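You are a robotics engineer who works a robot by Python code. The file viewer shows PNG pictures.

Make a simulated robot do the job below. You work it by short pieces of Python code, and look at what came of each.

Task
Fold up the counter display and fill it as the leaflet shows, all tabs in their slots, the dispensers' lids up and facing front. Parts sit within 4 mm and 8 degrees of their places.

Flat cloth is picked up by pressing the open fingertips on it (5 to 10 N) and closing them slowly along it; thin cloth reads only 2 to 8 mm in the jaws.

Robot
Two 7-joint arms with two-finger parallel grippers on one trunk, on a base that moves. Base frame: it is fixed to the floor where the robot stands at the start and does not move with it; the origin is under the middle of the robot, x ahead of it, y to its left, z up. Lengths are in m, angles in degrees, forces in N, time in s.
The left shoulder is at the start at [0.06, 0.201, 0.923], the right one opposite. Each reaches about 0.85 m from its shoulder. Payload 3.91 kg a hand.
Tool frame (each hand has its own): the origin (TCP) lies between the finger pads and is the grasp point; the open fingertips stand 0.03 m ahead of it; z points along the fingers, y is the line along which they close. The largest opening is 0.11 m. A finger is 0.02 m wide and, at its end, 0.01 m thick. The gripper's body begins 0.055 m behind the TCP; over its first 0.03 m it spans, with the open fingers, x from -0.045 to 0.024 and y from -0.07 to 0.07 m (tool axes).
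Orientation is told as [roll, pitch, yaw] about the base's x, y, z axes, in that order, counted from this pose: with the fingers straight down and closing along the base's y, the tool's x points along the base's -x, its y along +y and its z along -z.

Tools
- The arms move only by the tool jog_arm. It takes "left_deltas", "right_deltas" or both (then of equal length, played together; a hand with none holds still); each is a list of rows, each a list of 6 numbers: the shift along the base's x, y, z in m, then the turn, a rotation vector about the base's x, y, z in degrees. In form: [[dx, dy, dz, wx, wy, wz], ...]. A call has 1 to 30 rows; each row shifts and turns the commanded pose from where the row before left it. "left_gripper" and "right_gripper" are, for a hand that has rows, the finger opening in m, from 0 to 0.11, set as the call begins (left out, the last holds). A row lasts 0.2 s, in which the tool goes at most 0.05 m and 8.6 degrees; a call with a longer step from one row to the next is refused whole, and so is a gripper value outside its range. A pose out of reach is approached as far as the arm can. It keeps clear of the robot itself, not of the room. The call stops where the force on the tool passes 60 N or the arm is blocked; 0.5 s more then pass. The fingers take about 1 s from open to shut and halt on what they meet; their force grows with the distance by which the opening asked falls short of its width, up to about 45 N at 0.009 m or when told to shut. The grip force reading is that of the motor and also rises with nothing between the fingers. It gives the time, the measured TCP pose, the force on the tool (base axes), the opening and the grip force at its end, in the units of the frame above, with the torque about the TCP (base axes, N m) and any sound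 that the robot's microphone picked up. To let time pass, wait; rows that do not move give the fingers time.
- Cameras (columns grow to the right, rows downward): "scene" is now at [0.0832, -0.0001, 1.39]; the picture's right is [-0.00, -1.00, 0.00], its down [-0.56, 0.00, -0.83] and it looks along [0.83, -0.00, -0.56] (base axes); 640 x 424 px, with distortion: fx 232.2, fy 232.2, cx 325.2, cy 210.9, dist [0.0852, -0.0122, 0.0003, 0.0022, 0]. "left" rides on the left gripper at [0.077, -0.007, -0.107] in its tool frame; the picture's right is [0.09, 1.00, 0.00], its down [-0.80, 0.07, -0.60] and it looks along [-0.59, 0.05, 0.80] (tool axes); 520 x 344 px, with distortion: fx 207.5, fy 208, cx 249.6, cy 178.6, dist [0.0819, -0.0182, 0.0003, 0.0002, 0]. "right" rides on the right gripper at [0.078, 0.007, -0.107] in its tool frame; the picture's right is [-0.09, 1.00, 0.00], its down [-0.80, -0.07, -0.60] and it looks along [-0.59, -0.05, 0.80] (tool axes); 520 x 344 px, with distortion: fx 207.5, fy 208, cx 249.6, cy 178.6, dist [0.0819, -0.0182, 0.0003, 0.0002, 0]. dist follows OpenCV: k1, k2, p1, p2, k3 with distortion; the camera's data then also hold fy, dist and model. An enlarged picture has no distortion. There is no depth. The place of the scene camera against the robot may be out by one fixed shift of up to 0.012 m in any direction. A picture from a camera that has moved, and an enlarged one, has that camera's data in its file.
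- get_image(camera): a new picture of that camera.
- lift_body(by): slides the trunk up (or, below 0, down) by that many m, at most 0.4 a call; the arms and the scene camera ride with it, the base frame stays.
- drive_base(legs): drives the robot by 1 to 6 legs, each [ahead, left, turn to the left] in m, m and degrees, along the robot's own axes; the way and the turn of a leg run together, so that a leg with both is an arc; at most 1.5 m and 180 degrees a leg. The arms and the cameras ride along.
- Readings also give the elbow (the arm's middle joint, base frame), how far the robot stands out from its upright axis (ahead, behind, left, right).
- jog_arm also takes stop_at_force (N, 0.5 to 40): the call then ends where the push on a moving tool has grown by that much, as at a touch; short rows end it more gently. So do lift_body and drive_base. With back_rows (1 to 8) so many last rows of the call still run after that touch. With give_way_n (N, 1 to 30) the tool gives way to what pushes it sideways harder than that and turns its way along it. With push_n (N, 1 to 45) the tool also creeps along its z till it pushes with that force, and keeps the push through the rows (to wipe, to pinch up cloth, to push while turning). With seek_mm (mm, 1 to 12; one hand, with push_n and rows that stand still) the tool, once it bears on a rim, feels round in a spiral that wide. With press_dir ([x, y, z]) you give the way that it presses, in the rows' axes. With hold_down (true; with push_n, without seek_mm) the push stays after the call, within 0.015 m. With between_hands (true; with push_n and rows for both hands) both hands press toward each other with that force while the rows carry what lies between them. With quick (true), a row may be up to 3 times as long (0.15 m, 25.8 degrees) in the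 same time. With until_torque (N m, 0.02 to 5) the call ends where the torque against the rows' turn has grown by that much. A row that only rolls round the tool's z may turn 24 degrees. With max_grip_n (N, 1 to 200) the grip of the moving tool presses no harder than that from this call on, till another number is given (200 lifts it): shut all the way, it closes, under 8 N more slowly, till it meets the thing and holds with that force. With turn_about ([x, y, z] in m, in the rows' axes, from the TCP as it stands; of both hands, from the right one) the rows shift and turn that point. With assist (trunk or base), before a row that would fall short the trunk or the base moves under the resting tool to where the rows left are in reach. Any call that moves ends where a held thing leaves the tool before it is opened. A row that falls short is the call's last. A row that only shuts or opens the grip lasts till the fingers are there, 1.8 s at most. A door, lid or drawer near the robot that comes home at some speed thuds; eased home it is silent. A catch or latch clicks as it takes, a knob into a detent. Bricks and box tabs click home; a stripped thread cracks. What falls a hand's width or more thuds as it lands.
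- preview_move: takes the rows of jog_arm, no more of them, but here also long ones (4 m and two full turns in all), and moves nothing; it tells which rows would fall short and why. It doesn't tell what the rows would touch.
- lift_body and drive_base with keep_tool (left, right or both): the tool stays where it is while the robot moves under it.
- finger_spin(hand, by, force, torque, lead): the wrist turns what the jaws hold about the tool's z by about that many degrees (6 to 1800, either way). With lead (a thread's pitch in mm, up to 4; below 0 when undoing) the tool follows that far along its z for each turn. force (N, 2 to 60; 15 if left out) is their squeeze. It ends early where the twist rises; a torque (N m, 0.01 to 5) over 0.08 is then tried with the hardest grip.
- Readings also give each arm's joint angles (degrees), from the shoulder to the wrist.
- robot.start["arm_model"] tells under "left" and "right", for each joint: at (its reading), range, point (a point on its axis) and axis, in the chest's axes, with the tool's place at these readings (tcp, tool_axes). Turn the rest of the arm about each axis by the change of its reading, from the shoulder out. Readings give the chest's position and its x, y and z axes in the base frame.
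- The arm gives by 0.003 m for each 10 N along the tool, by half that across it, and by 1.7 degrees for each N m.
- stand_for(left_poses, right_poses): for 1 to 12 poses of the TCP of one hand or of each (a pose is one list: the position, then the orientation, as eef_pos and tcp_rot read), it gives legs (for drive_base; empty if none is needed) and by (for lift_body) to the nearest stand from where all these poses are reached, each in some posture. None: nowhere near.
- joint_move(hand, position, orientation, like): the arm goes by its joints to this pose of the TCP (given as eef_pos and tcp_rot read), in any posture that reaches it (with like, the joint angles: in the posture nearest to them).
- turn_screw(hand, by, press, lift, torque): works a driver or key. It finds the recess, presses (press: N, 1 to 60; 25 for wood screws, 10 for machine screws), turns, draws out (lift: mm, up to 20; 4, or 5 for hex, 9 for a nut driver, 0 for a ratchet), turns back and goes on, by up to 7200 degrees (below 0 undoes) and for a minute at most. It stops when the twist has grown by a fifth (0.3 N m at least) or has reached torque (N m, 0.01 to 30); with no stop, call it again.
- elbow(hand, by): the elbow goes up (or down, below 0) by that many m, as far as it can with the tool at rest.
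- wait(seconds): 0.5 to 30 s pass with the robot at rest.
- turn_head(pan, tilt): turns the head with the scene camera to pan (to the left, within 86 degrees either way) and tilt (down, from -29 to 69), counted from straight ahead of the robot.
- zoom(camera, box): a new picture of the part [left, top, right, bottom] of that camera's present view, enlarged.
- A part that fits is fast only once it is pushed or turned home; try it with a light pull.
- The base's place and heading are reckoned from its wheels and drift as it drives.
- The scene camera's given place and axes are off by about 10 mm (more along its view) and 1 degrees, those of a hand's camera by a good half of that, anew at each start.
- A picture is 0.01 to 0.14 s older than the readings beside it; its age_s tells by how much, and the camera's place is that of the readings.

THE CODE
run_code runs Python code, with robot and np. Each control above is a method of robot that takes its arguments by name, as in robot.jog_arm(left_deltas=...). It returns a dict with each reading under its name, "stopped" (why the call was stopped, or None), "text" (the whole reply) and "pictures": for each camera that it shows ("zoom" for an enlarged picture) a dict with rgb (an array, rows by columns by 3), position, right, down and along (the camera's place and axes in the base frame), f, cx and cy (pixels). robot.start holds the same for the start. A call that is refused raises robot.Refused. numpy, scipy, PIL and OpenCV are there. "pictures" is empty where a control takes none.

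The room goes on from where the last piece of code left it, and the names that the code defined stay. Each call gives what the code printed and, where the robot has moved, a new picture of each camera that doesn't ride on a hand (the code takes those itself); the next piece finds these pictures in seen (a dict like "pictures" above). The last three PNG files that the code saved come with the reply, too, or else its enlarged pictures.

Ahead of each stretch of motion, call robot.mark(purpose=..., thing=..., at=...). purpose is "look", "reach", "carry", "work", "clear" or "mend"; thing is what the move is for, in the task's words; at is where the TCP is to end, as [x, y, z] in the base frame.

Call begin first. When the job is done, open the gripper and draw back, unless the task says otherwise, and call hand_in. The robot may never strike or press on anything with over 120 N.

Request:
begin()

```text
The code runs in /workdir/runs/start0.
time_s: 0.0
left_eef_pos: [0.38, 0.2349, 1.1673]
left_tcp_rot: [0.0, 0.1, 0.0]
left_force: [0.5, 0.1, -1.0]
left_wrist_torque: [0.0, 0.0, 0.01]
left_gripper_width: 0.11
left_gripper_force: 0.0
left_joint angles: [-16.5, 7.8, 5.9, 63.9, -21.3, 114.8, 14.5]
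left_elbow: [0.1021, 0.3031, 1.2422]
right_eef_pos: [0.4121, -0.1696, 1.1303]
right_tcp_rot: [0.0, 0.1, 0.0]
right_force: [-0.3, 0.8, -0.1]
right_wrist_torque: [0.02, 0.0, 0.01]
right_gripper_width: 0.1102
right_gripper_force: 0.1
right_joint angles: [-19.2, 14.2, 9.3, 67.2, -20.8, 107.6, 23.6]
right_elbow: [0.138, -0.2873, 1.2379]
trunk travel left (down, up): [-0.367, 0.223]
robot x, y, heading: [0.0009, 0.0032, 0.2]
stands out: [0.461, 0.287, 0.376, 0.365]
chest position: [0.0014, 0.0004, 0.9224]
chest axes: [[1.0, 0.0, -0.0014], [0.0, 1.0, -0.0001], [0.0014, 0.0001, 1.0]]
head pan, tilt: [-0.2, 33.7]
at 0 s; pictures: scene
```

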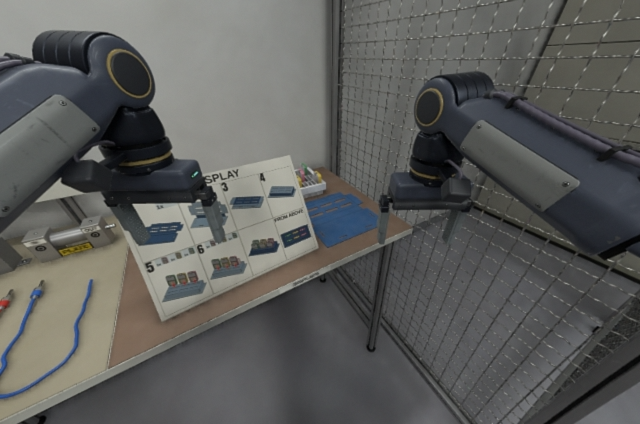

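```python
import numpy as np, cv2
from PIL import Image
print(robot.start.keys())
print(robot.start['text'])
def sv(p,name,scale=1):
    im=Image.fromarray(p['rgb'])
    if scale!=1: im=im.resize((int(im.width*scale),int(im.height*scale)),Image.LANCZOS)
    im.save(name)
r=robot.zoom(camera='scene',box=[110,140,340,330]); print(r['text']); sv(r['pictures']['zoom'],'a.png')
print({k:v for k,v in r['pictures']['zoom'].items() if k!='rgb'}, r['pictures']['zoom']['rgb'].shape)
r=robot.get_image(camera='left'); sv(r['pictures']['left'],'b.png',2)
r=robot.get_image(camera='right'); sv(r['pictures']['right'],'c.png',2)
print({k:v for k,v in r['pictures']['right'].items() if k!='rgb'})
print(robot.start['arm_model'])
```

```text
dict_keys(['stopped', 'text', 'time_s', 'left_eef_pos', 'left_tcp_rot', 'left_force', 'left_wrist_torque', 'left_gripper_width', 'left_gripper_force', 'left_joint angles', 'left_elbow', 'right_eef_pos', 'right_tcp_rot', 'right_force', 'right_wrist_torque', 'right_gripper_width', 'right_gripper_force', 'right_joint angles', 'right_elbow', 'trunk travel left (down, up)', 'robot x, y, heading', 'stands out', 'chest position', 'chest axes', 'head pan, tilt', 'pictures', 'arm_model'])
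time_s: 0.0
left_eef_pos: [0.38, 0.2349, 1.1673]
left_tcp_rot: [0.0, 0.1, 0.0]
left_force: [0.5, 0.1, -1.0]
left_wrist_torque: [0.0, 0.0, 0.01]
left_gripper_width: 0.11
left_gripper_force: 0.0
left_joint angles: [-16.5, 7.8, 5.9, 63.9, -21.3, 114.8, 14.5]
left_elbow: [0.1021, 0.3031, 1.2422]
right_eef_pos: [0.4121, -0.1696, 1.1303]
right_tcp_rot: [0.0, 0.1, 0.0]
right_force: [-0.3, 0.8, -0.1]
right_wrist_torque: [0.02, 0.0, 0.01]
right_gripper_width: 0.1102
right_gripper_force: 0.1
right_joint angles: [-19.2, 14.2, 9.3, 67.2, -20.8, 107.6, 23.6]
right_elbow: [0.138, -0.2873, 1.2379]
trunk travel left (down, up): [-0.367, 0.223]
robot x, y, heading: [0.0009, 0.0032, 0.2]
stands out: [0.461, 0.287, 0.376, 0.365]
chest position: [0.0014, 0.0004, 0.9224]
chest axes: [[1.0, 0.0, -0.0014], [0.0, 1.0, -0.0001], [0.0014, 0.0001, 1.0]]
head pan, tilt: [-0.2, 33.7]
2.26 times; it has an f, cx and cy of its own
{'position': array([ 8.32e-02, -1.00e-04,  1.39e+00]), 'right': array([-2.7e-03, -1.0e+00,  1.0e-04]), 'down': array([-0.5561,  0.0014, -0.8311]), 'along': array([ 0.8311, -0.0023, -0.5561]), 'f': 524.8, 'cx': 534.0, 'cy': 158.9, 'age_s': 0.091} (422, 640, 3)
{'position': array([ 0.3352, -0.161 ,  1.2357]), 'right': array([ 8.850e-02,  9.961e-01, -4.000e-04]), 'down': array([ 0.8013, -0.071 ,  0.5939]), 'along': array([ 0.5916, -0.0529, -0.8045]), 'f': 207.5, 'cx': 249.6, 'cy': 178.6, 'fy': 208.0, 'dist': array([ 0.0819, -0.0182,  0.0003,  0.0002,  0.    ]), 'model': 'radial', 'age_s': 0.098}
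{'left': {'at': [-16.48, 7.75, 5.95, 63.87, -21.34, 114.76, 14.49], 'range': [[-129.0, 129.0], [-84.0, 118.0], [-147.0, 147.0], [2.0, 152.0], [-164.0, 164.0], [-115.0, 115.0], [-172.0, 172.0]], 'point': [[0.0589, 0.1461, -0.1509], [0.0587, 0.2013, 0.0003], [0.0717, 0.2321, 0.0961], [0.102, 0.3039, 0.3195], [0.1897, 0.2813, 0.3614], [0.3761, 0.2331, 0.4506], [0.3762, 0.2331, 0.3806]], 'axis': [[-0.0013, 0.3428, 0.9394], [0.2842, 0.9008, -0.3283], [-0.128, -0.3037, -0.9441], [0.3811, 0.8638, -0.3295], [-0.8785, 0.2272, -0.4204], [0.2501, 0.9682, 0.0007], [-0.0018, -0.0002, 1.0]], 'slides': [False, False, False, False, False, False, False], 'tcp': [0.3764, 0.2331, 0.2456], 'tool_axes': [[-1.0, -0.0001, -0.0018], [-0.0001, 1.0, 0.0002], [0.0018, 0.0002, -1.0]]}, 'right': {'at': [-19.24, 14.16, 9.3, 67.15, -20.83, 107.63, 23.63], 'range': [[-129.0, 129.0], [-84.0, 118.0], [-147.0, 147.0], [2.0, 152.0], [-164.0, 164.0], [-115.0, 115.0], [-172.0, 172.0]], 'point': [[0.0589, -0.1463, -0.1509], [0.0587, -0.2015, 0.0003], [0.082, -0.2276, 0.0955], [0.1364, -0.2883, 0.3176], [0.2235, -0.2502, 0.348], [0.4086, -0.1693, 0.4126], [0.4088, -0.1692, 0.3426]], 'axis': [[0.0013, 0.343, -0.9393], [-0.33, 0.8869, 0.3234], [0.2297, -0.2569, 0.9388], [-0.4737, 0.8131, 0.3384], [0.8727, 0.3817, 0.3045], [-0.4006, 0.9163, -0.0004], [0.0018, 0.0004, -1.0]], 'slides': [False, False, False, False, False, False, False], 'tcp': [0.409, -0.1692, 0.2076], 'tool_axes': [[-1.0, 0.0002, -0.0018], [0.0002, 1.0, 0.0004], [0.0018, 0.0004, -1.0]]}}
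at 0 s; pictures: a.png, b.png, c.png
```

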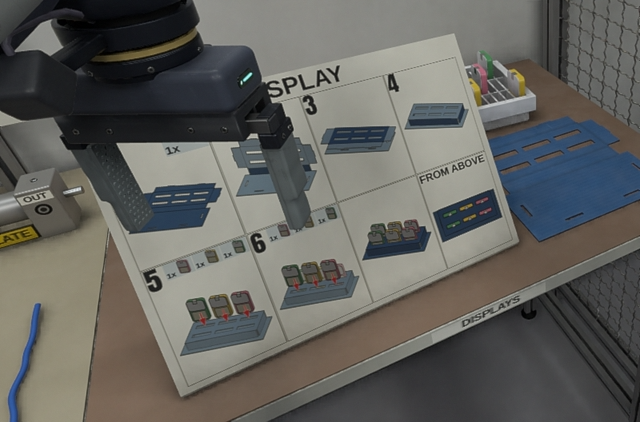

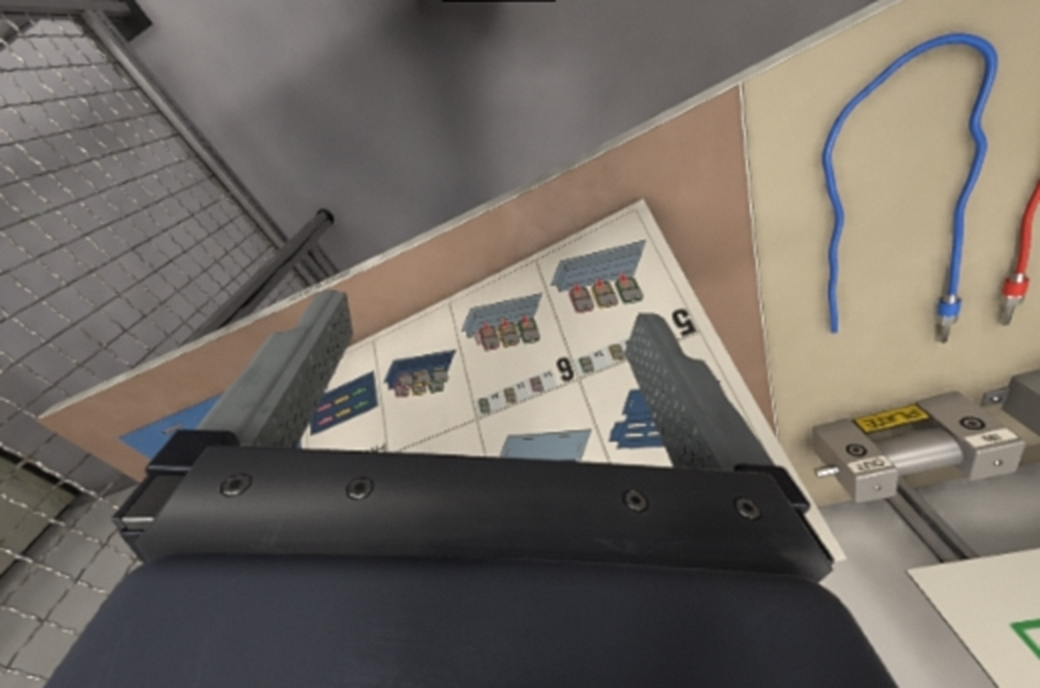

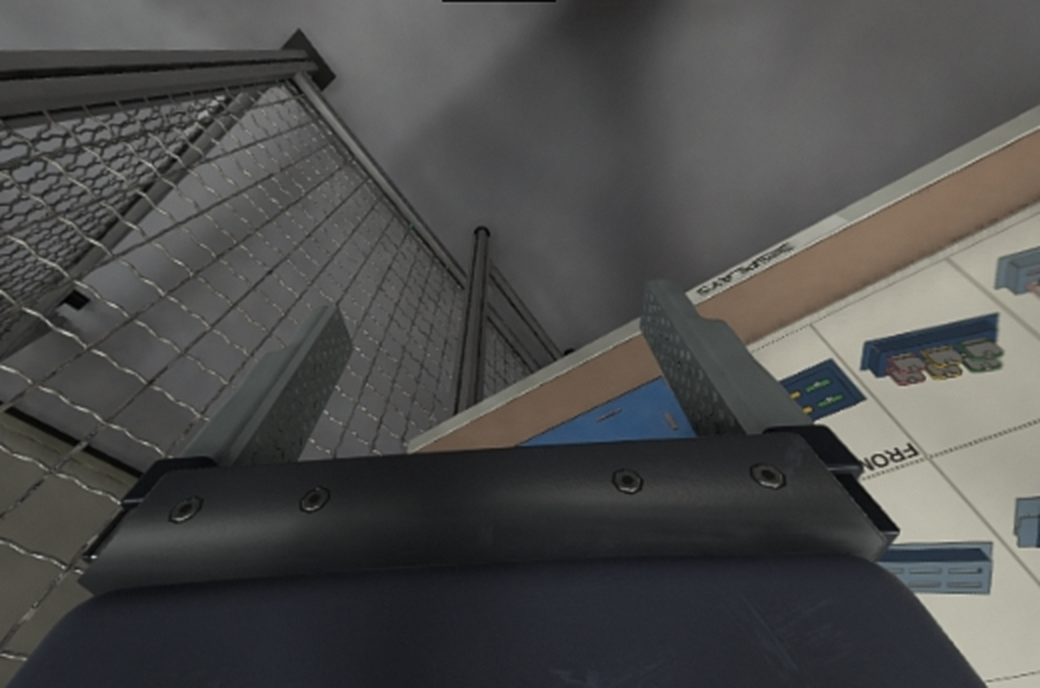

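```python
def zoom(cam,box,name=None,scale=1):
    r=robot.zoom(camera=cam,box=box); p=r['pictures']['zoom']
    if name: sv(p,name,scale)
    return p
z1=zoom('scene',[215,160,315,226],'a.png',1.6)
z2=zoom('scene',[235,200,325,265],'b.png',1.6)
z3=zoom('scene',[285,160,400,255],'c.png',1.6)
```

```text
at 0 s; pictures: a.png, b.png, c.png
```

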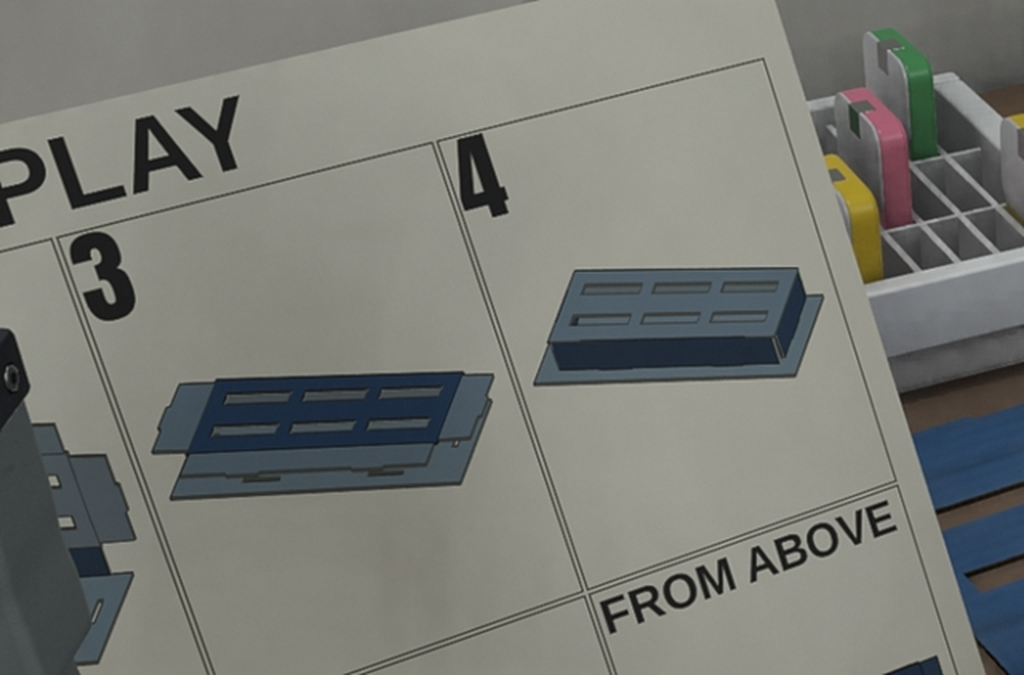

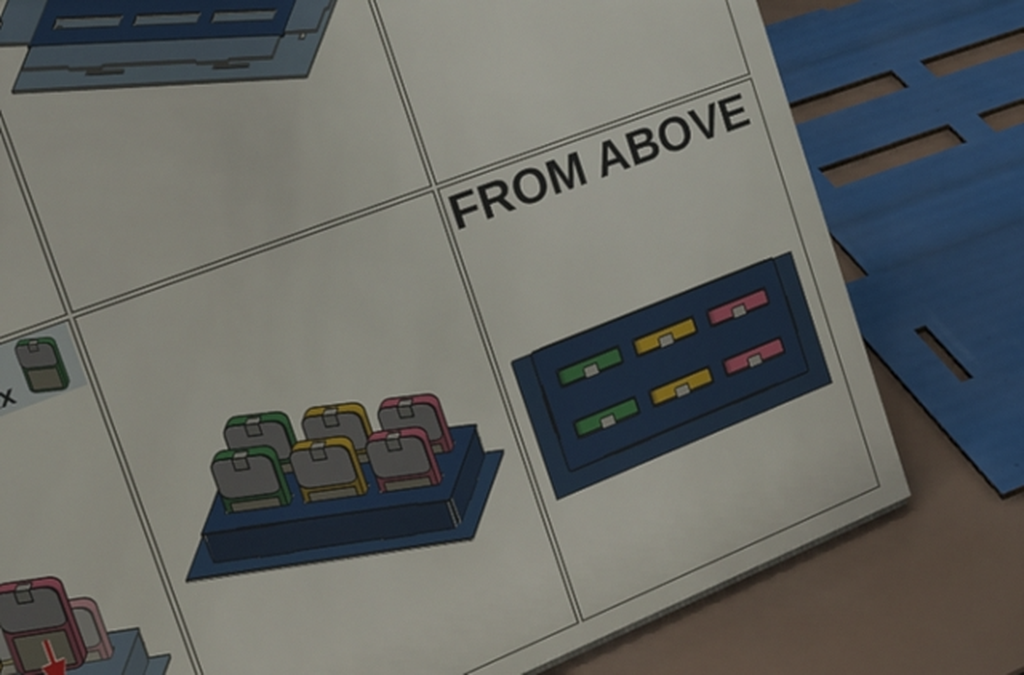

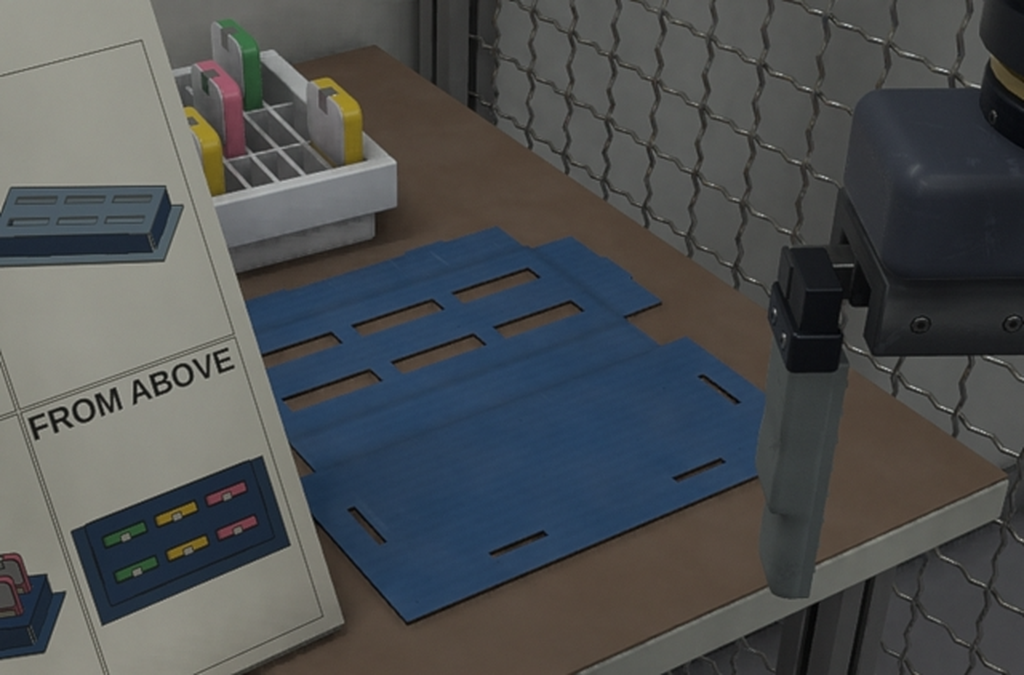

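```python
z1=zoom('scene',[120,185,225,255],'a.png',1.6)
z2=zoom('scene',[140,235,260,315],'b.png',1.6)
def ray(p,u,v):
    f=p['f']; fy=p.get('fy',f)
    if 'dist' in p and p['dist'] is not None:
        K=np.array([[f,0,p['cx']],[0,fy,p['cy']],[0,0,1.]])
        x,y=cv2.undistortPointsIter(np.array([[[u,v]]],float),K,np.array(p['dist'],float),None,None,(cv2.TERM_CRITERIA_COUNT|cv2.TERM_CRITERIA_EPS,100,1e-9))[0,0]
    else: x=(u-p['cx'])/f; y=(v-p['cy'])/fy
    d=np.array(p['right'])*x+np.array(p['down'])*y+np.array(p['along'])
    return np.array(p['position'],float),d/np.linalg.norm(d)
def onz(p,u,v,z):
    o,d=ray(p,u,v); return o+d*(z-o[2])/d[2]
def tri(rs):
    A=np.zeros((3,3));b=np.zeros(3)
    for o,d in rs:
        M=np.eye(3)-np.outer(d,d);A+=M;b+=M@o
    x=np.linalg.solve(A,b)
    return x,[float(np.linalg.norm(np.cross(x-o,d))) for o,d in rs]
def proj(p,X):
    X=np.atleast_2d(X)-np.array(p['position'])
    x=X@np.array(p['right'])/(X@np.array(p['along'])); y=X@np.array(p['down'])/(X@np.array(p['along']))
    if p.get('dist') is not None:
        k1,k2,p1,p2,k3=p['dist']; r2=x*x+y*y; s=1+k1*r2+k2*r2*r2+k3*r2**3
        x,y=x*s+2*p1*x*y+p2*(r2+2*x*x), y*s+p1*(r2+2*y*y)+2*p2*x*y
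    return np.stack([x*p['f']+p['cx'],y*p.get('fy',p['f'])+p['cy']],1)
S0=robot.get_image(camera='scene')['pictures']['scene']
L0=robot.get_image(camera='left')['pictures']['left']
R0=robot.get_image(camera='right')['pictures']['right']
np.set_printoptions(precision=4,suppress=True)
print('table corner',tri([ray(z3,1007/1.6,478/1.6),ray(L0,20,207),ray(R0,204,225)]))
print('seam',tri([ray(S0,107,368),ray(L0,371,42.5)]))
print('leaflet corner',tri([ray(S0,162,321),ray(L0,322,99.5)]))
print('blank corner',tri([ray(z3,409/1.6,622/1.6),ray(R0,331,189)]))
sv(S0,'c.png',2)
```

```text
table corner (array([ 0.7404, -0.3134,  0.873 ]), [0.005428300267975069, 0.004552484883071546, 0.001995793058817288])
seam (array([0.3155, 0.4179, 0.8737]), [7.70154261128559e-05, 7.701542611275415e-05])
leaflet corner (array([0.4021, 0.3674, 0.879 ]), [0.00012795241238939276, 0.00012795241238941588])
blank corner (array([ 0.6414, -0.0094,  0.8768]), [0.0015037070746624502, 0.0015037070746625686])
at 0 s; pictures: a.png, b.png, c.png
```

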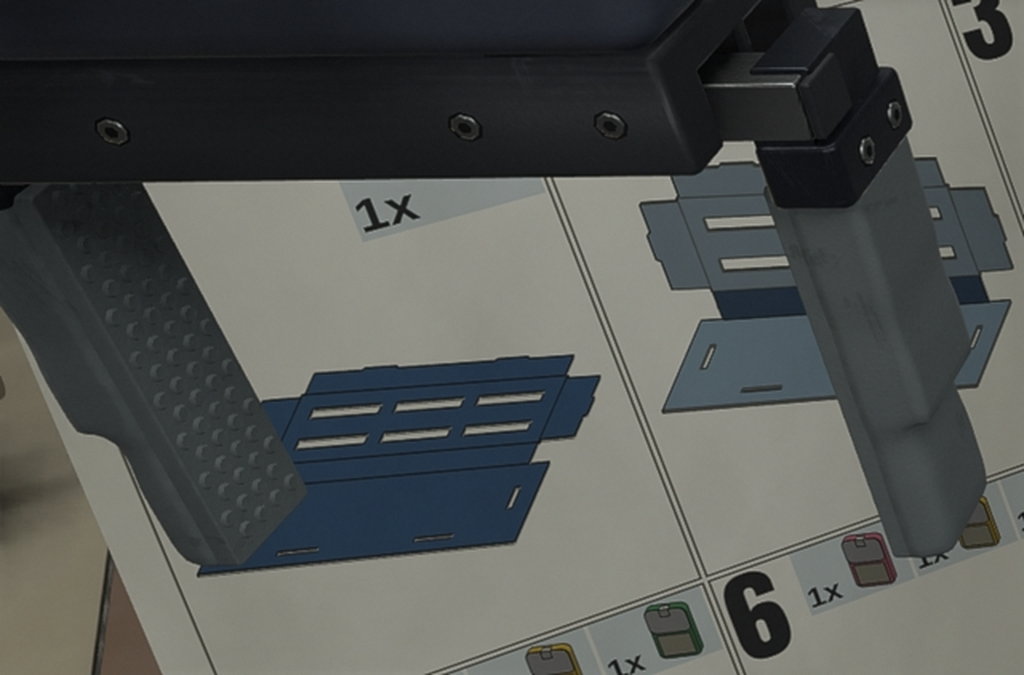

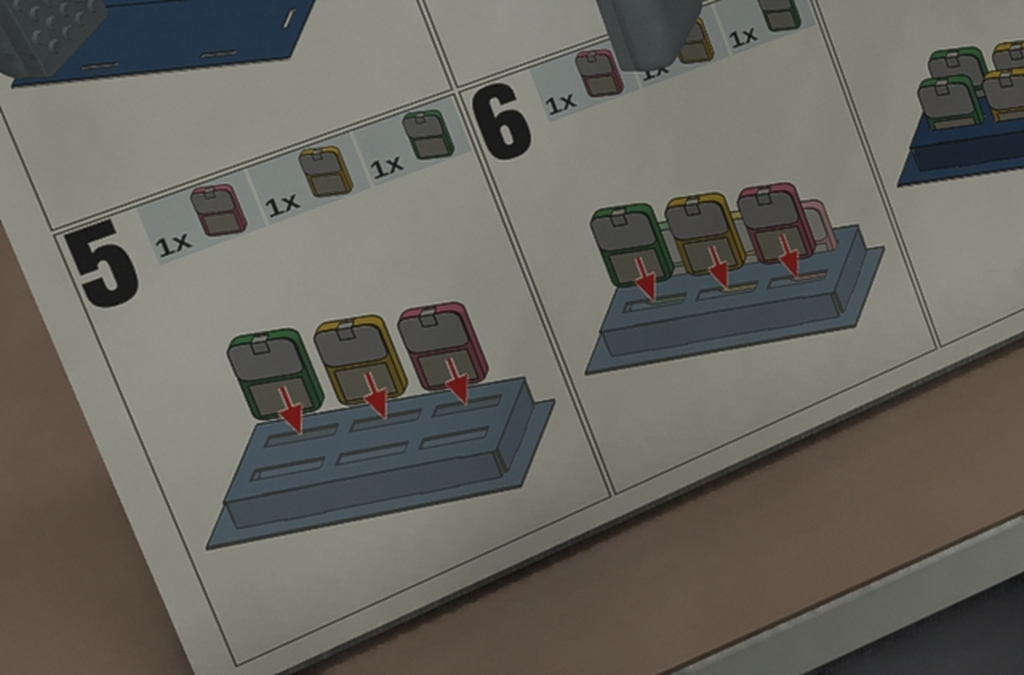

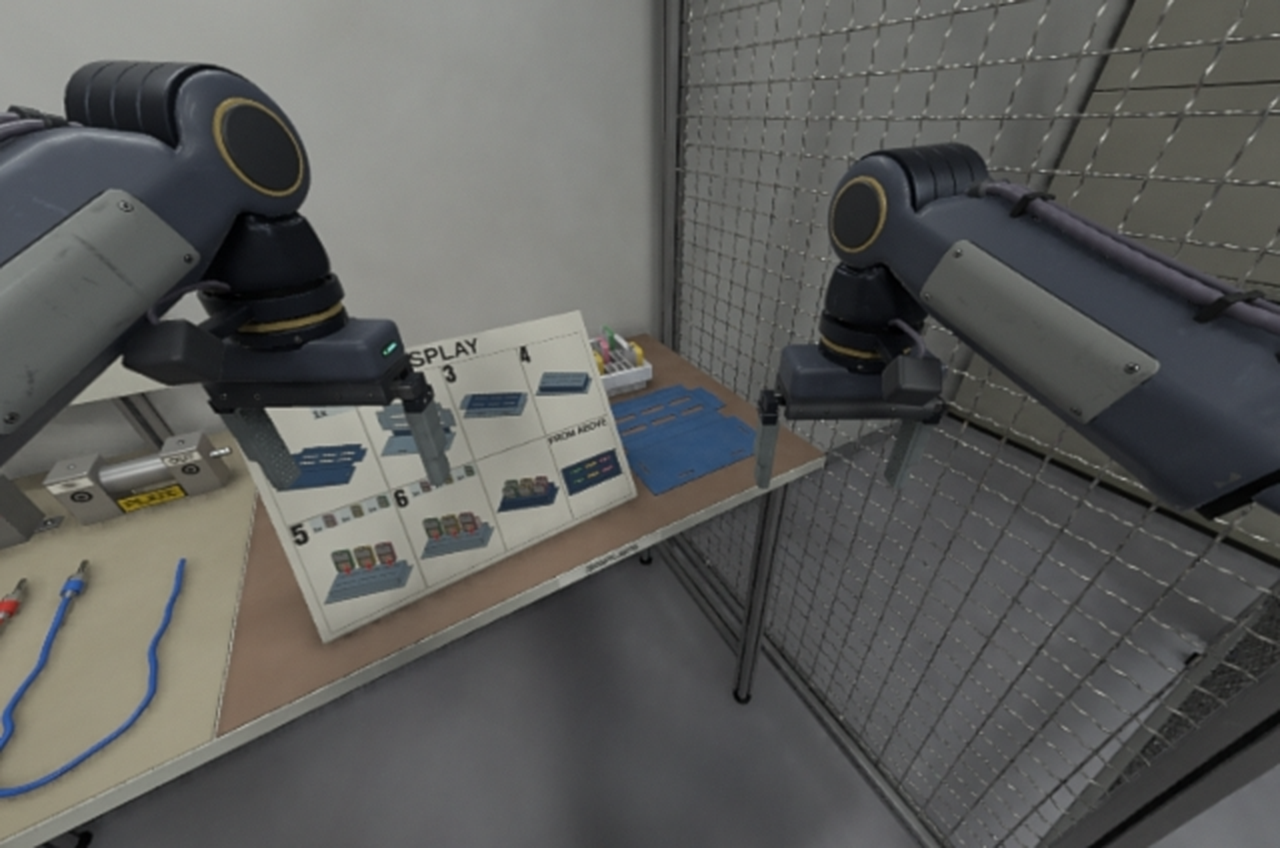

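```python
from scipy.spatial.transform import Rotation as Rot
def Rz(d): return Rot.from_euler('z',d,degrees=True).as_matrix()
T30=Rz(30)
for n,(u,v,z) in dict(f1=(660,545,0),f2=(800,690,0),f3=(940,840,0),f3b=(915,840,0),leg=(742,697,0),leg2=(645,560,0),tb=(643,336,.875)).items():
    print(n,T30.T@onz(S0,u/2,v/2,z))
for n,(u,v,z) in dict(post=(305,65,0),f=(330,120,0),f2=(450,260,0),leg=(482,232,0)).items():
    print(n,T30.T@onz(R0,u/2,v/2,z))
for n,(u,v) in dict(fl=(409,622),br=(689,337),bl=(302,476),wl=(316,471),wr=(660,345),dr=(626,318),sr1=(662,303),sr2=(573,237),dr2=(531,249),fr=(498,227),s1a=(490,555),s1b=(546,535),s2a=(675,479),s2b=(724,461),s3a=(352,508),s3b=(384,543),s4a=(702,376),s4b=(738,402),crate=(374,238)).items():
    print(n,T30.T@onz(z3,u/1.6,v/1.6,.877))
print(T30.T@tri([ray(S0,162,321),ray(L0,322,99.5)])[0], T30.T@onz(S0,637/2,497/2,.879))
zoom('left',[0,0,260,172],'a.png',1.6);zoom('right',[0,0,260,172],'b.png',1.6);
```

```text
f1 [ 1.1148 -0.69    0.    ]
f2 [ 0.4729 -0.7642  0.    ]
f3 [ 0.1024 -0.8008  0.    ]
f3b [ 0.128  -0.7524  0.    ]
leg [ 0.5378 -0.6088  0.    ]
leg2 [ 1.0821 -0.6051 -0.    ]
tb [ 1.1139 -0.6234  0.875 ]
post [-0.0101 -0.7151  0.    ]
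f [ 0.0959 -0.754   0.    ]
f2 [ 0.5573 -0.7406  0.    ]
leg [ 0.5438 -0.6055  0.    ]
fl [ 0.5485 -0.328   0.877 ]
br [ 0.6716 -0.5862  0.877 ]
bl [ 0.6679 -0.3361  0.877 ]
wl [ 0.668  -0.3441  0.877 ]
wr [ 0.6733 -0.5668  0.877 ]
dr [ 0.7059 -0.5675  0.877 ]
sr1 [ 0.7086 -0.5957  0.877 ]
sr2 [ 0.7992 -0.5962  0.877 ]
dr2 [ 0.7999 -0.5649  0.877 ]
fr [ 0.8335 -0.5626  0.877 ]
s1a [ 0.569  -0.3848  0.877 ]
s1b [ 0.5679 -0.4161  0.877 ]
s2a [ 0.5714 -0.4972  0.877 ]
s2b [ 0.5707 -0.5282  0.877 ]
s3a [ 0.6328 -0.3454  0.877 ]
s3b [ 0.6018 -0.3458  0.877 ]
s4a [ 0.637  -0.5675  0.877 ]
s4b [ 0.6078 -0.5685  0.877 ]
crate [ 0.8607 -0.4877  0.877 ]
[0.5319 0.1171 0.879 ] [ 0.5571 -0.2989  0.879 ]
at 0 s; pictures: a.png, b.png
```

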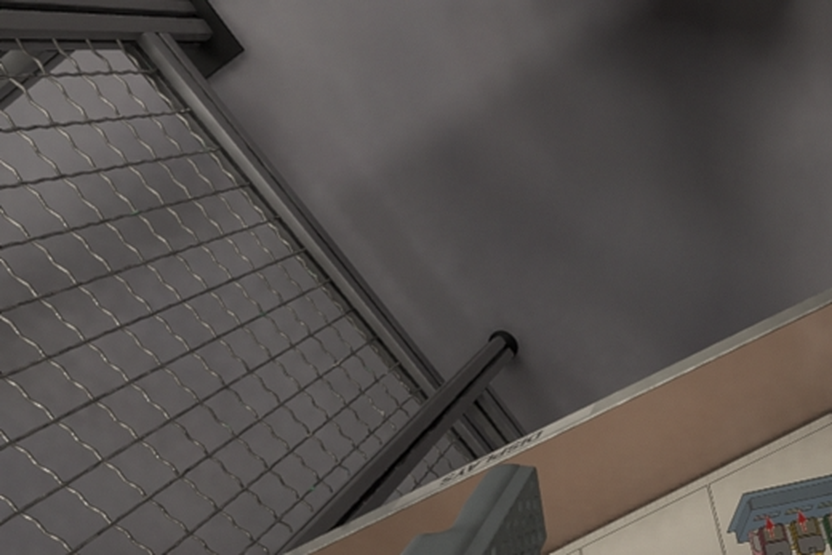

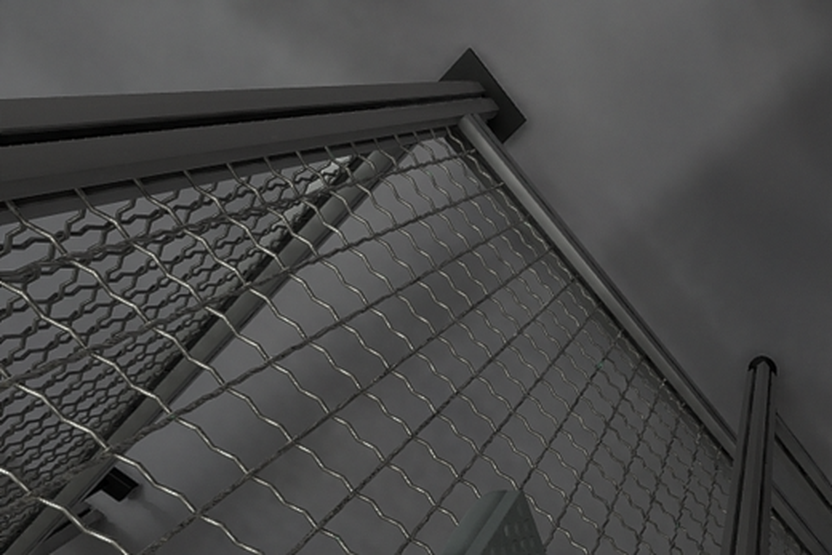

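```python
zl=zoom('left',[0,0,260,172]);zr=zoom('right',[0,0,260,172])
def tt(x): return T30.T@x[0],np.round(x[1],4)
print('plate corner',tt(tri([ray(zl,244/1.6,50/1.6),ray(zr,526/1.6,120/1.6)])))
print('rail start',tt(tri([ray(zl,150/1.6,37/1.6),ray(zr,468/1.6,120/1.6)])))
print('leg foot',tt(tri([ray(zl,503/1.6,344/1.6),ray(zr,762/1.6,368/1.6)])))
def onl(p,u,v,l):
    o,d=ray(p,u,v);o=T30.T@o;d=T30.T@d; return o+d*(l-o[1])/d[1]
print('leaflet top right',onl(S0,581/2,310/2,-0.29))
print('leaflet top left',onl(L0,843/2,558/2,0.125))
for n,(p,u,v) in dict(post_r=(zr,0,100/1.6),post_r2=(zr,0,140/1.6),post_r3=(zr,0,200/1.6)).items():
    o,d=ray(p,u,v);print(n,T30.T@o,T30.T@d)
zoom('scene',[335,185,385,218],'a.png',1.6);zoom('scene',[305,215,365,255],'b.png',1.6);
```

```text
plate corner (array([ 0.043 , -0.6604,  0.0293]), array([0.0065, 0.0065]))
rail start (array([ 0.0178, -0.6842,  0.1578]), array([0.0057, 0.0057]))
leg foot (array([ 0.5348, -0.6006,  0.0199]), array([0.0068, 0.0068]))
leaflet top right [ 0.706  -0.29    1.1407]
leaflet top left [0.6866 0.125  1.1348]
post_r [ 0.2098 -0.307   1.2357] [-0.368  -0.5758 -0.7301]
post_r2 [ 0.2098 -0.307   1.2357] [-0.3501 -0.5999 -0.7194]
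post_r3 [ 0.2098 -0.307   1.2357] [-0.3216 -0.6361 -0.7014]
at 0 s; pictures: a.png, b.png
```

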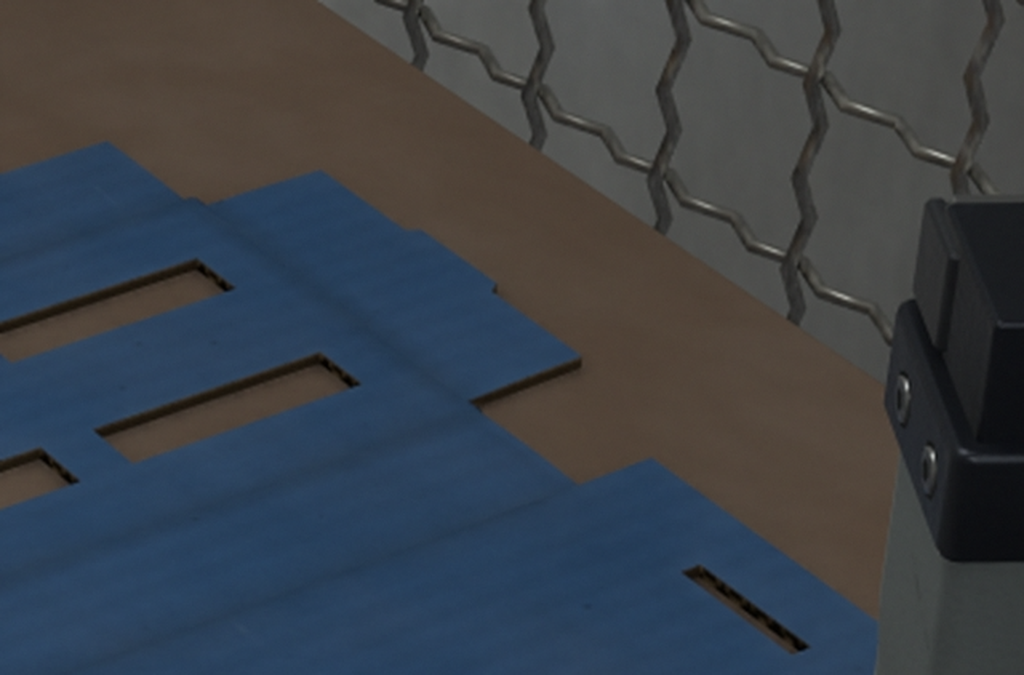

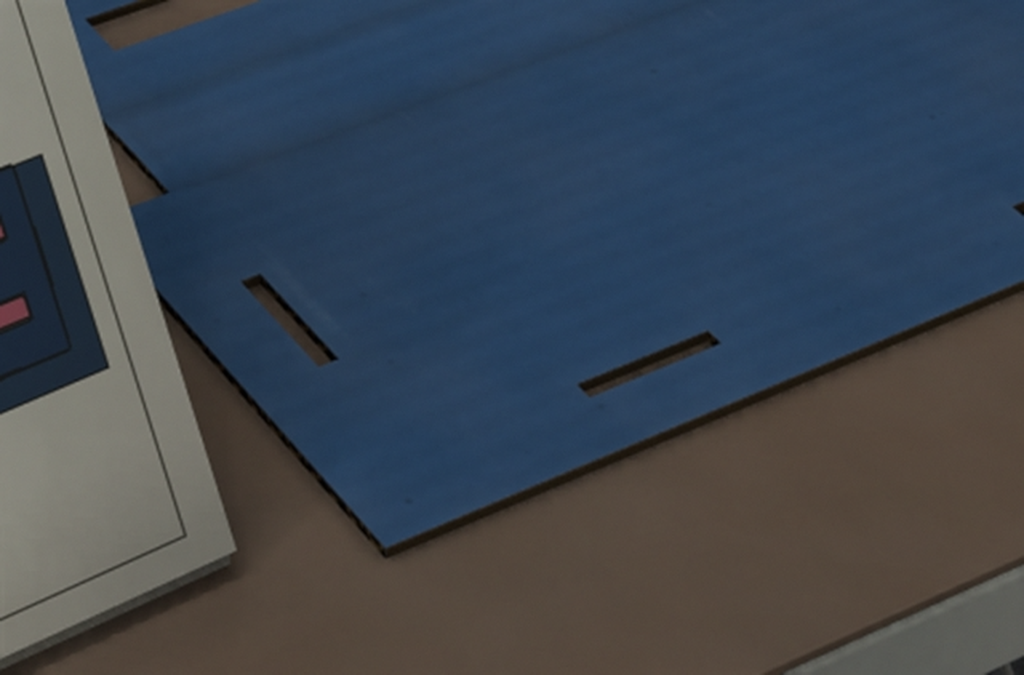

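```python
def show(r,keys=None):
    print(r['text'])
goal=T30@np.array([0.21,-0.25,0]); th=np.radians(30.5)
A=np.array([[np.sin(th),-(1-np.cos(th))],[1-np.cos(th),np.sin(th)]])/th
leg=np.linalg.solve(A,goal[:2]); print(goal,leg)
robot.mark(purpose='reach',thing='counter display',at=list(goal+Rz(30.5)@np.array([0.412,-0.17,1.28])))
r=robot.lift_body(by=0.15); print(r['stopped'])
r=robot.drive_base(legs=[[float(leg[0]),float(leg[1]),30.5]]); show(r)
```

```text
[ 0.3069 -0.1115  0.    ] [ 0.2699 -0.1905]
None
time_s: 4.9
left_eef_pos: [0.5122, 0.2894, 1.3161]
left_tcp_rot: [0.0, 0.1, 30.8]
left_force: [-0.2, 0.2, -1.7]
left_wrist_torque: [-0.04, -0.02, 0.02]
left_gripper_width: 0.11
left_gripper_force: 0.0
left_joint angles: [-16.8, 7.7, 5.4, 63.9, -21.2, 114.7, 14.4]
left_elbow: [0.2379, 0.2093, 1.3926]
right_eef_pos: [0.7478, -0.0394, 1.2798]
right_tcp_rot: [0.1, 0.2, 30.9]
right_force: [0.2, 0.5, 0.5]
right_wrist_torque: [0.01, -0.01, 0.01]
right_gripper_width: 0.1102
right_gripper_force: 0.0
right_joint angles: [-19.2, 14.3, 9.3, 67.0, -20.8, 107.7, 23.6]
right_elbow: [0.571, -0.2821, 1.3891]
trunk travel left (down, up): [-0.517, 0.073]
robot x, y, heading: [0.3057, -0.1054, 31.2]
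stands out: [0.463, 0.287, 0.376, 0.364]
chest position: [0.3067, -0.1049, 1.0724]
chest axes: [[0.8581, 0.5135, -0.0018], [-0.5135, 0.8581, -0.0001], [0.0015, 0.001, 1.0]]
head pan, tilt: [-0.2, 33.7]
at 5 s; pictures: scene
```

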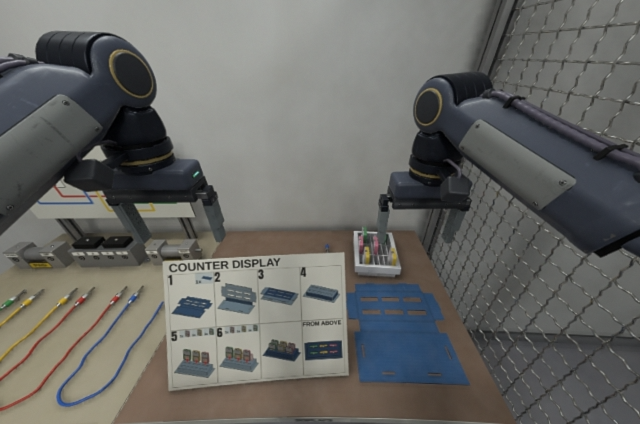

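```python
S1=seen['scene']
zA=zoom('scene',[160,250,260,330],'a.png',1.6)
zB=zoom('scene',[335,270,485,400],'b.png',2)
zC=zoom('scene',[310,215,420,290],'c.png',1.6)
print(zB['rgb'].shape)
```

```text
(422, 640, 3)
at 5 s; pictures: a.png, b.png, c.png
```

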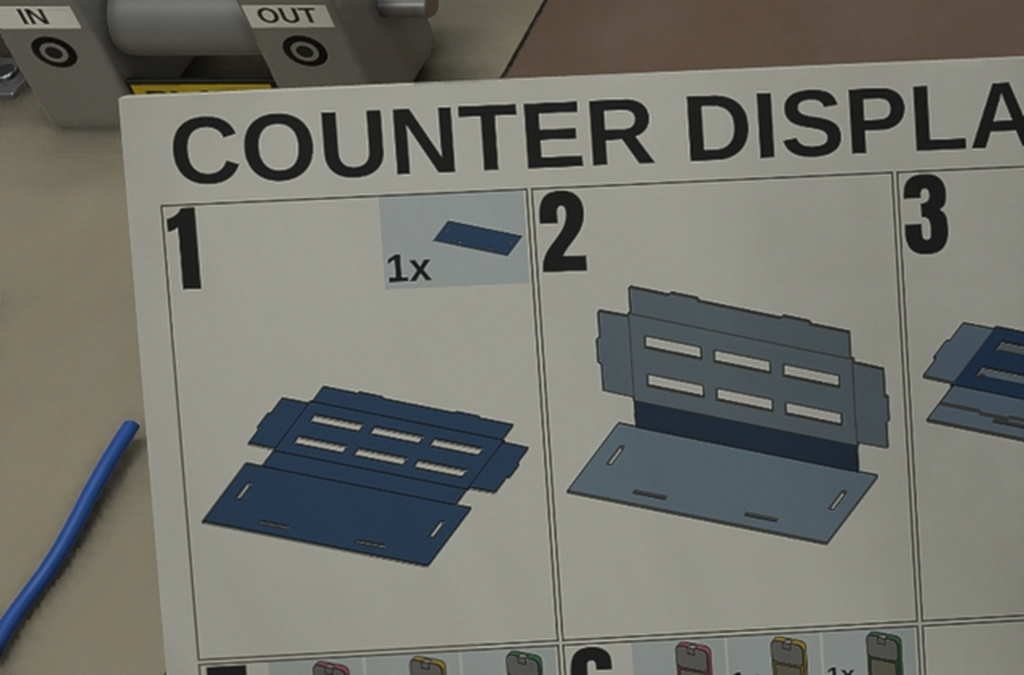

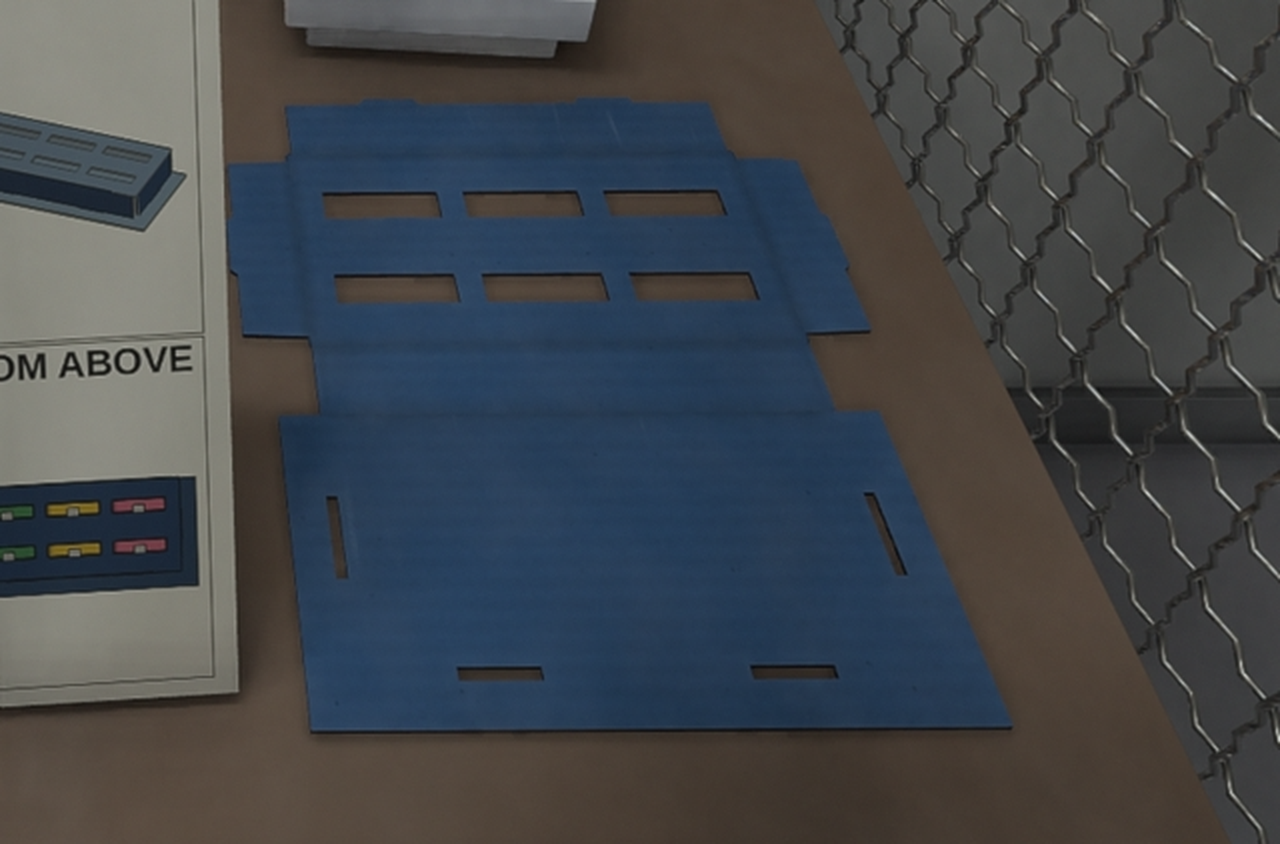

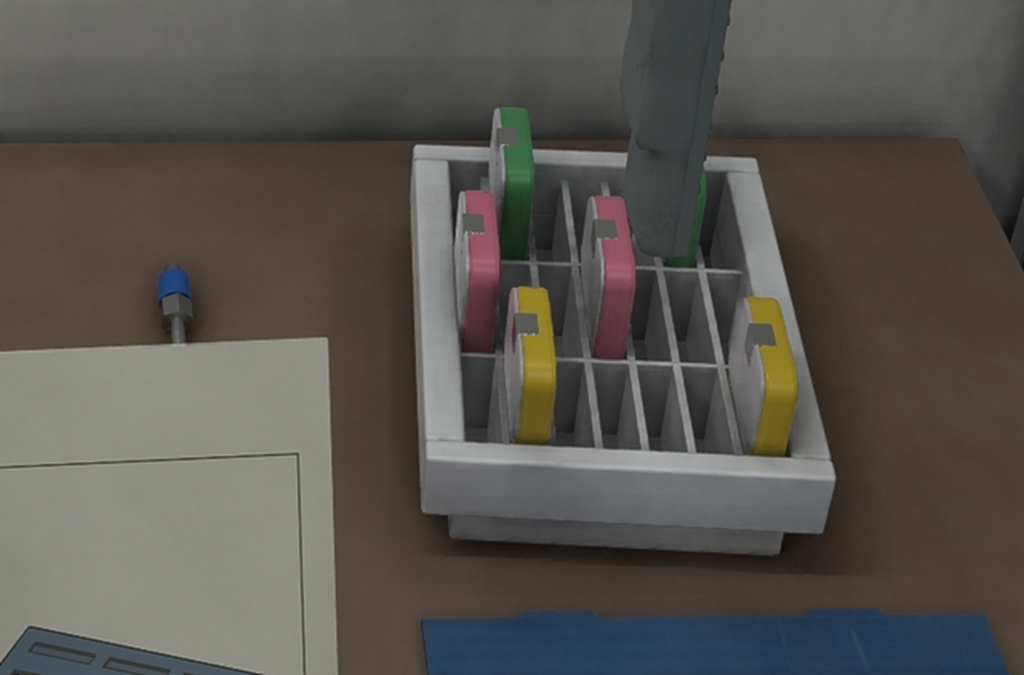

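```python
L1=robot.get_image(camera='left')['pictures']['left'];sv(L1,'a.png',2)
R1=robot.get_image(camera='right')['pictures']['right'];sv(R1,'b.png',2)
zD=zoom('scene',[250,260,350,325],'c.png',1.6)
```

```text
at 5 s; pictures: a.png, b.png, c.png
```

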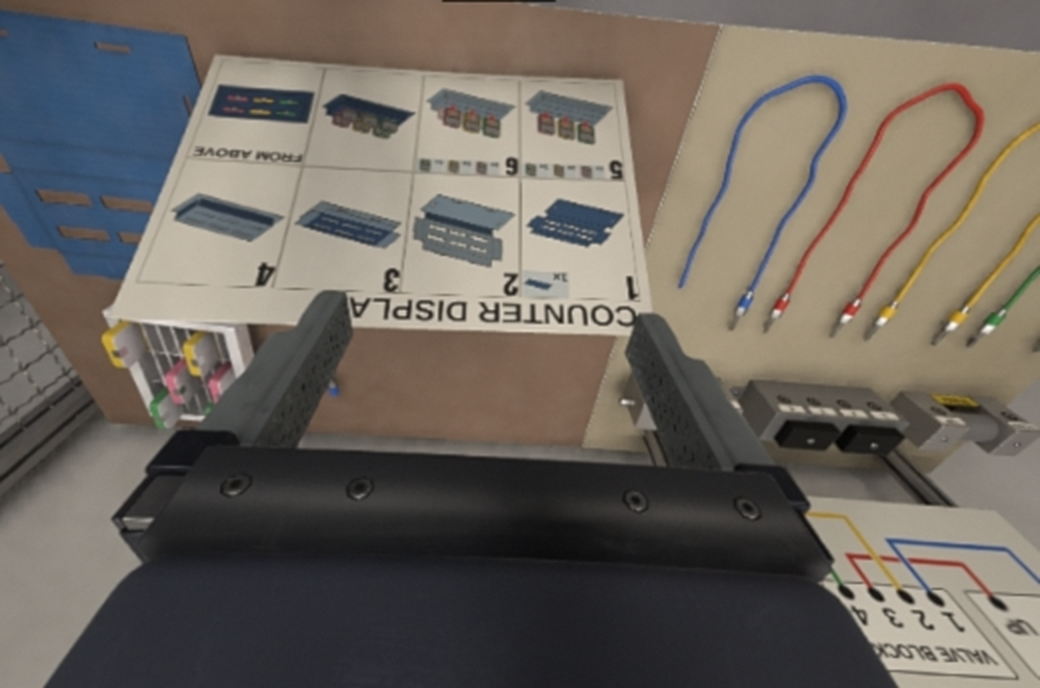

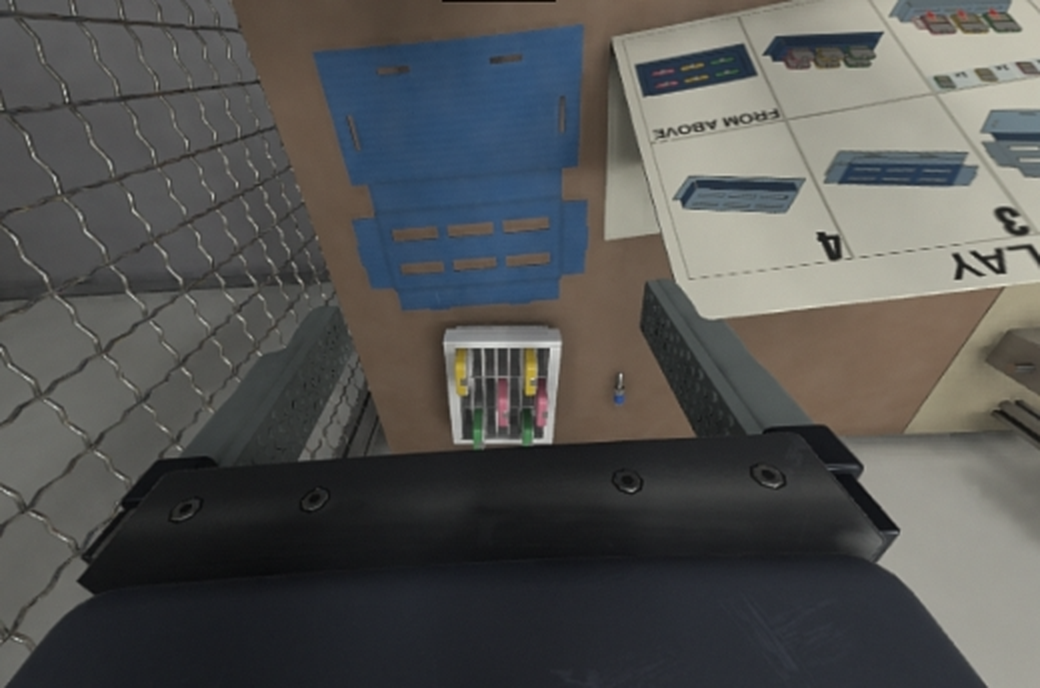

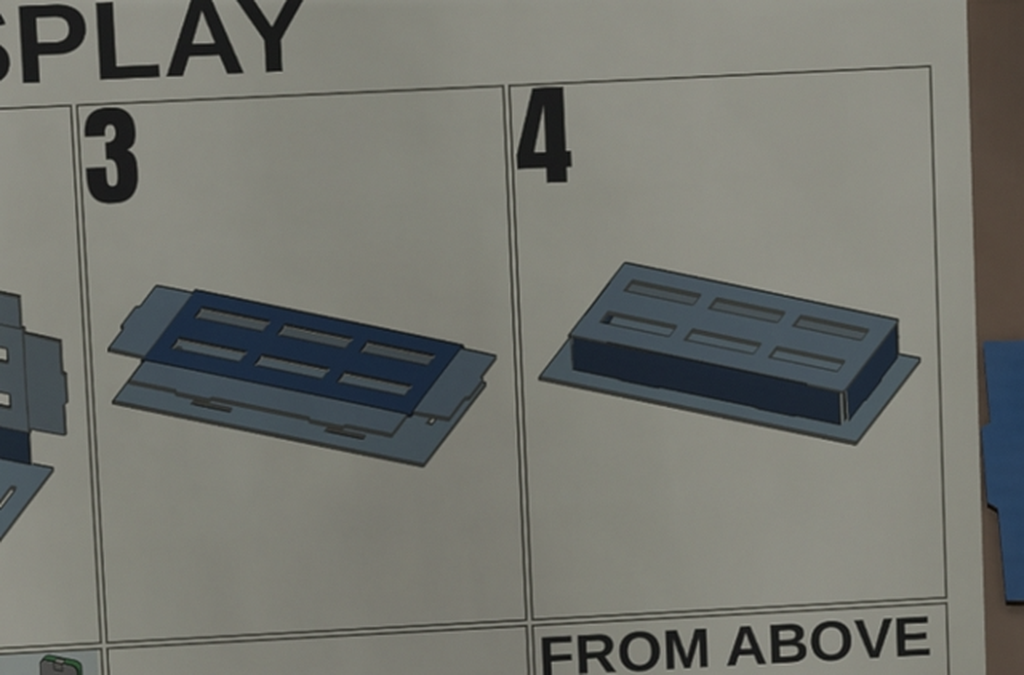

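```python
HW=31.0; W=Rz(HW)
def toW(x): return W.T@np.array(x,float)
def toB(x): return W@np.array(x,float)
def tw(rs):
    x,e=tri(rs); return toW(x),np.round(e,4)
zR=zoom('right',[145,0,315,170],'a.png',2.5); print(zR['rgb'].shape)
zL=zoom('left',[0,0,130,150],'b.png',2.5)
def topview(p,z,a0,a1,l0,l1,res=0.0004,grid=0.01,name=None):
    A=np.arange(a1,a0,-res);L=np.arange(l1,l0,-res)
    AA,LL=np.meshgrid(A,L,indexing='ij')
    X=np.stack([AA.ravel(),LL.ravel(),np.full(AA.size,z)],1)@W.T
    uv=proj(p,X).astype(np.float32)
    im=cv2.remap(p['rgb'],uv[:,0].reshape(AA.shape),uv[:,1].reshape(AA.shape),cv2.INTER_CUBIC)
    im=np.ascontiguousarray(np.clip(im*1.4,0,255).astype(np.uint8))
    if grid:
        for a in np.arange(np.ceil(a0/grid)*grid,a1,grid):
            y=int(round((a1-a)/res)); cv2.line(im,(0,y),(8,y),(255,255,0),1); cv2.putText(im,'%.2f'%a,(10,y+4),0,0.35,(255,255,0),1)
            for l in np.arange(np.ceil(l0/grid)*grid,l1,grid):
                x=int(round((l1-l)/res)); cv2.circle(im,(x,y),0,(255,255,0),-1)
        for i,l in enumerate(np.arange(np.ceil(l0/grid)*grid,l1,grid)):
            x=int(round((l1-l)/res)); cv2.line(im,(x,0),(x,8),(255,255,0),1); cv2.putText(im,'%d'%round(-l*100),(x-7,20),0,0.35,(255,255,0),1)
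    if name: Image.fromarray(im).save(name)
    return im
topview(zB,0.877,0.50,0.88,-0.68,-0.28,name='c.png');
```

```text
(347, 520, 3)
at 5 s; pictures: a.png, b.png, c.png
```

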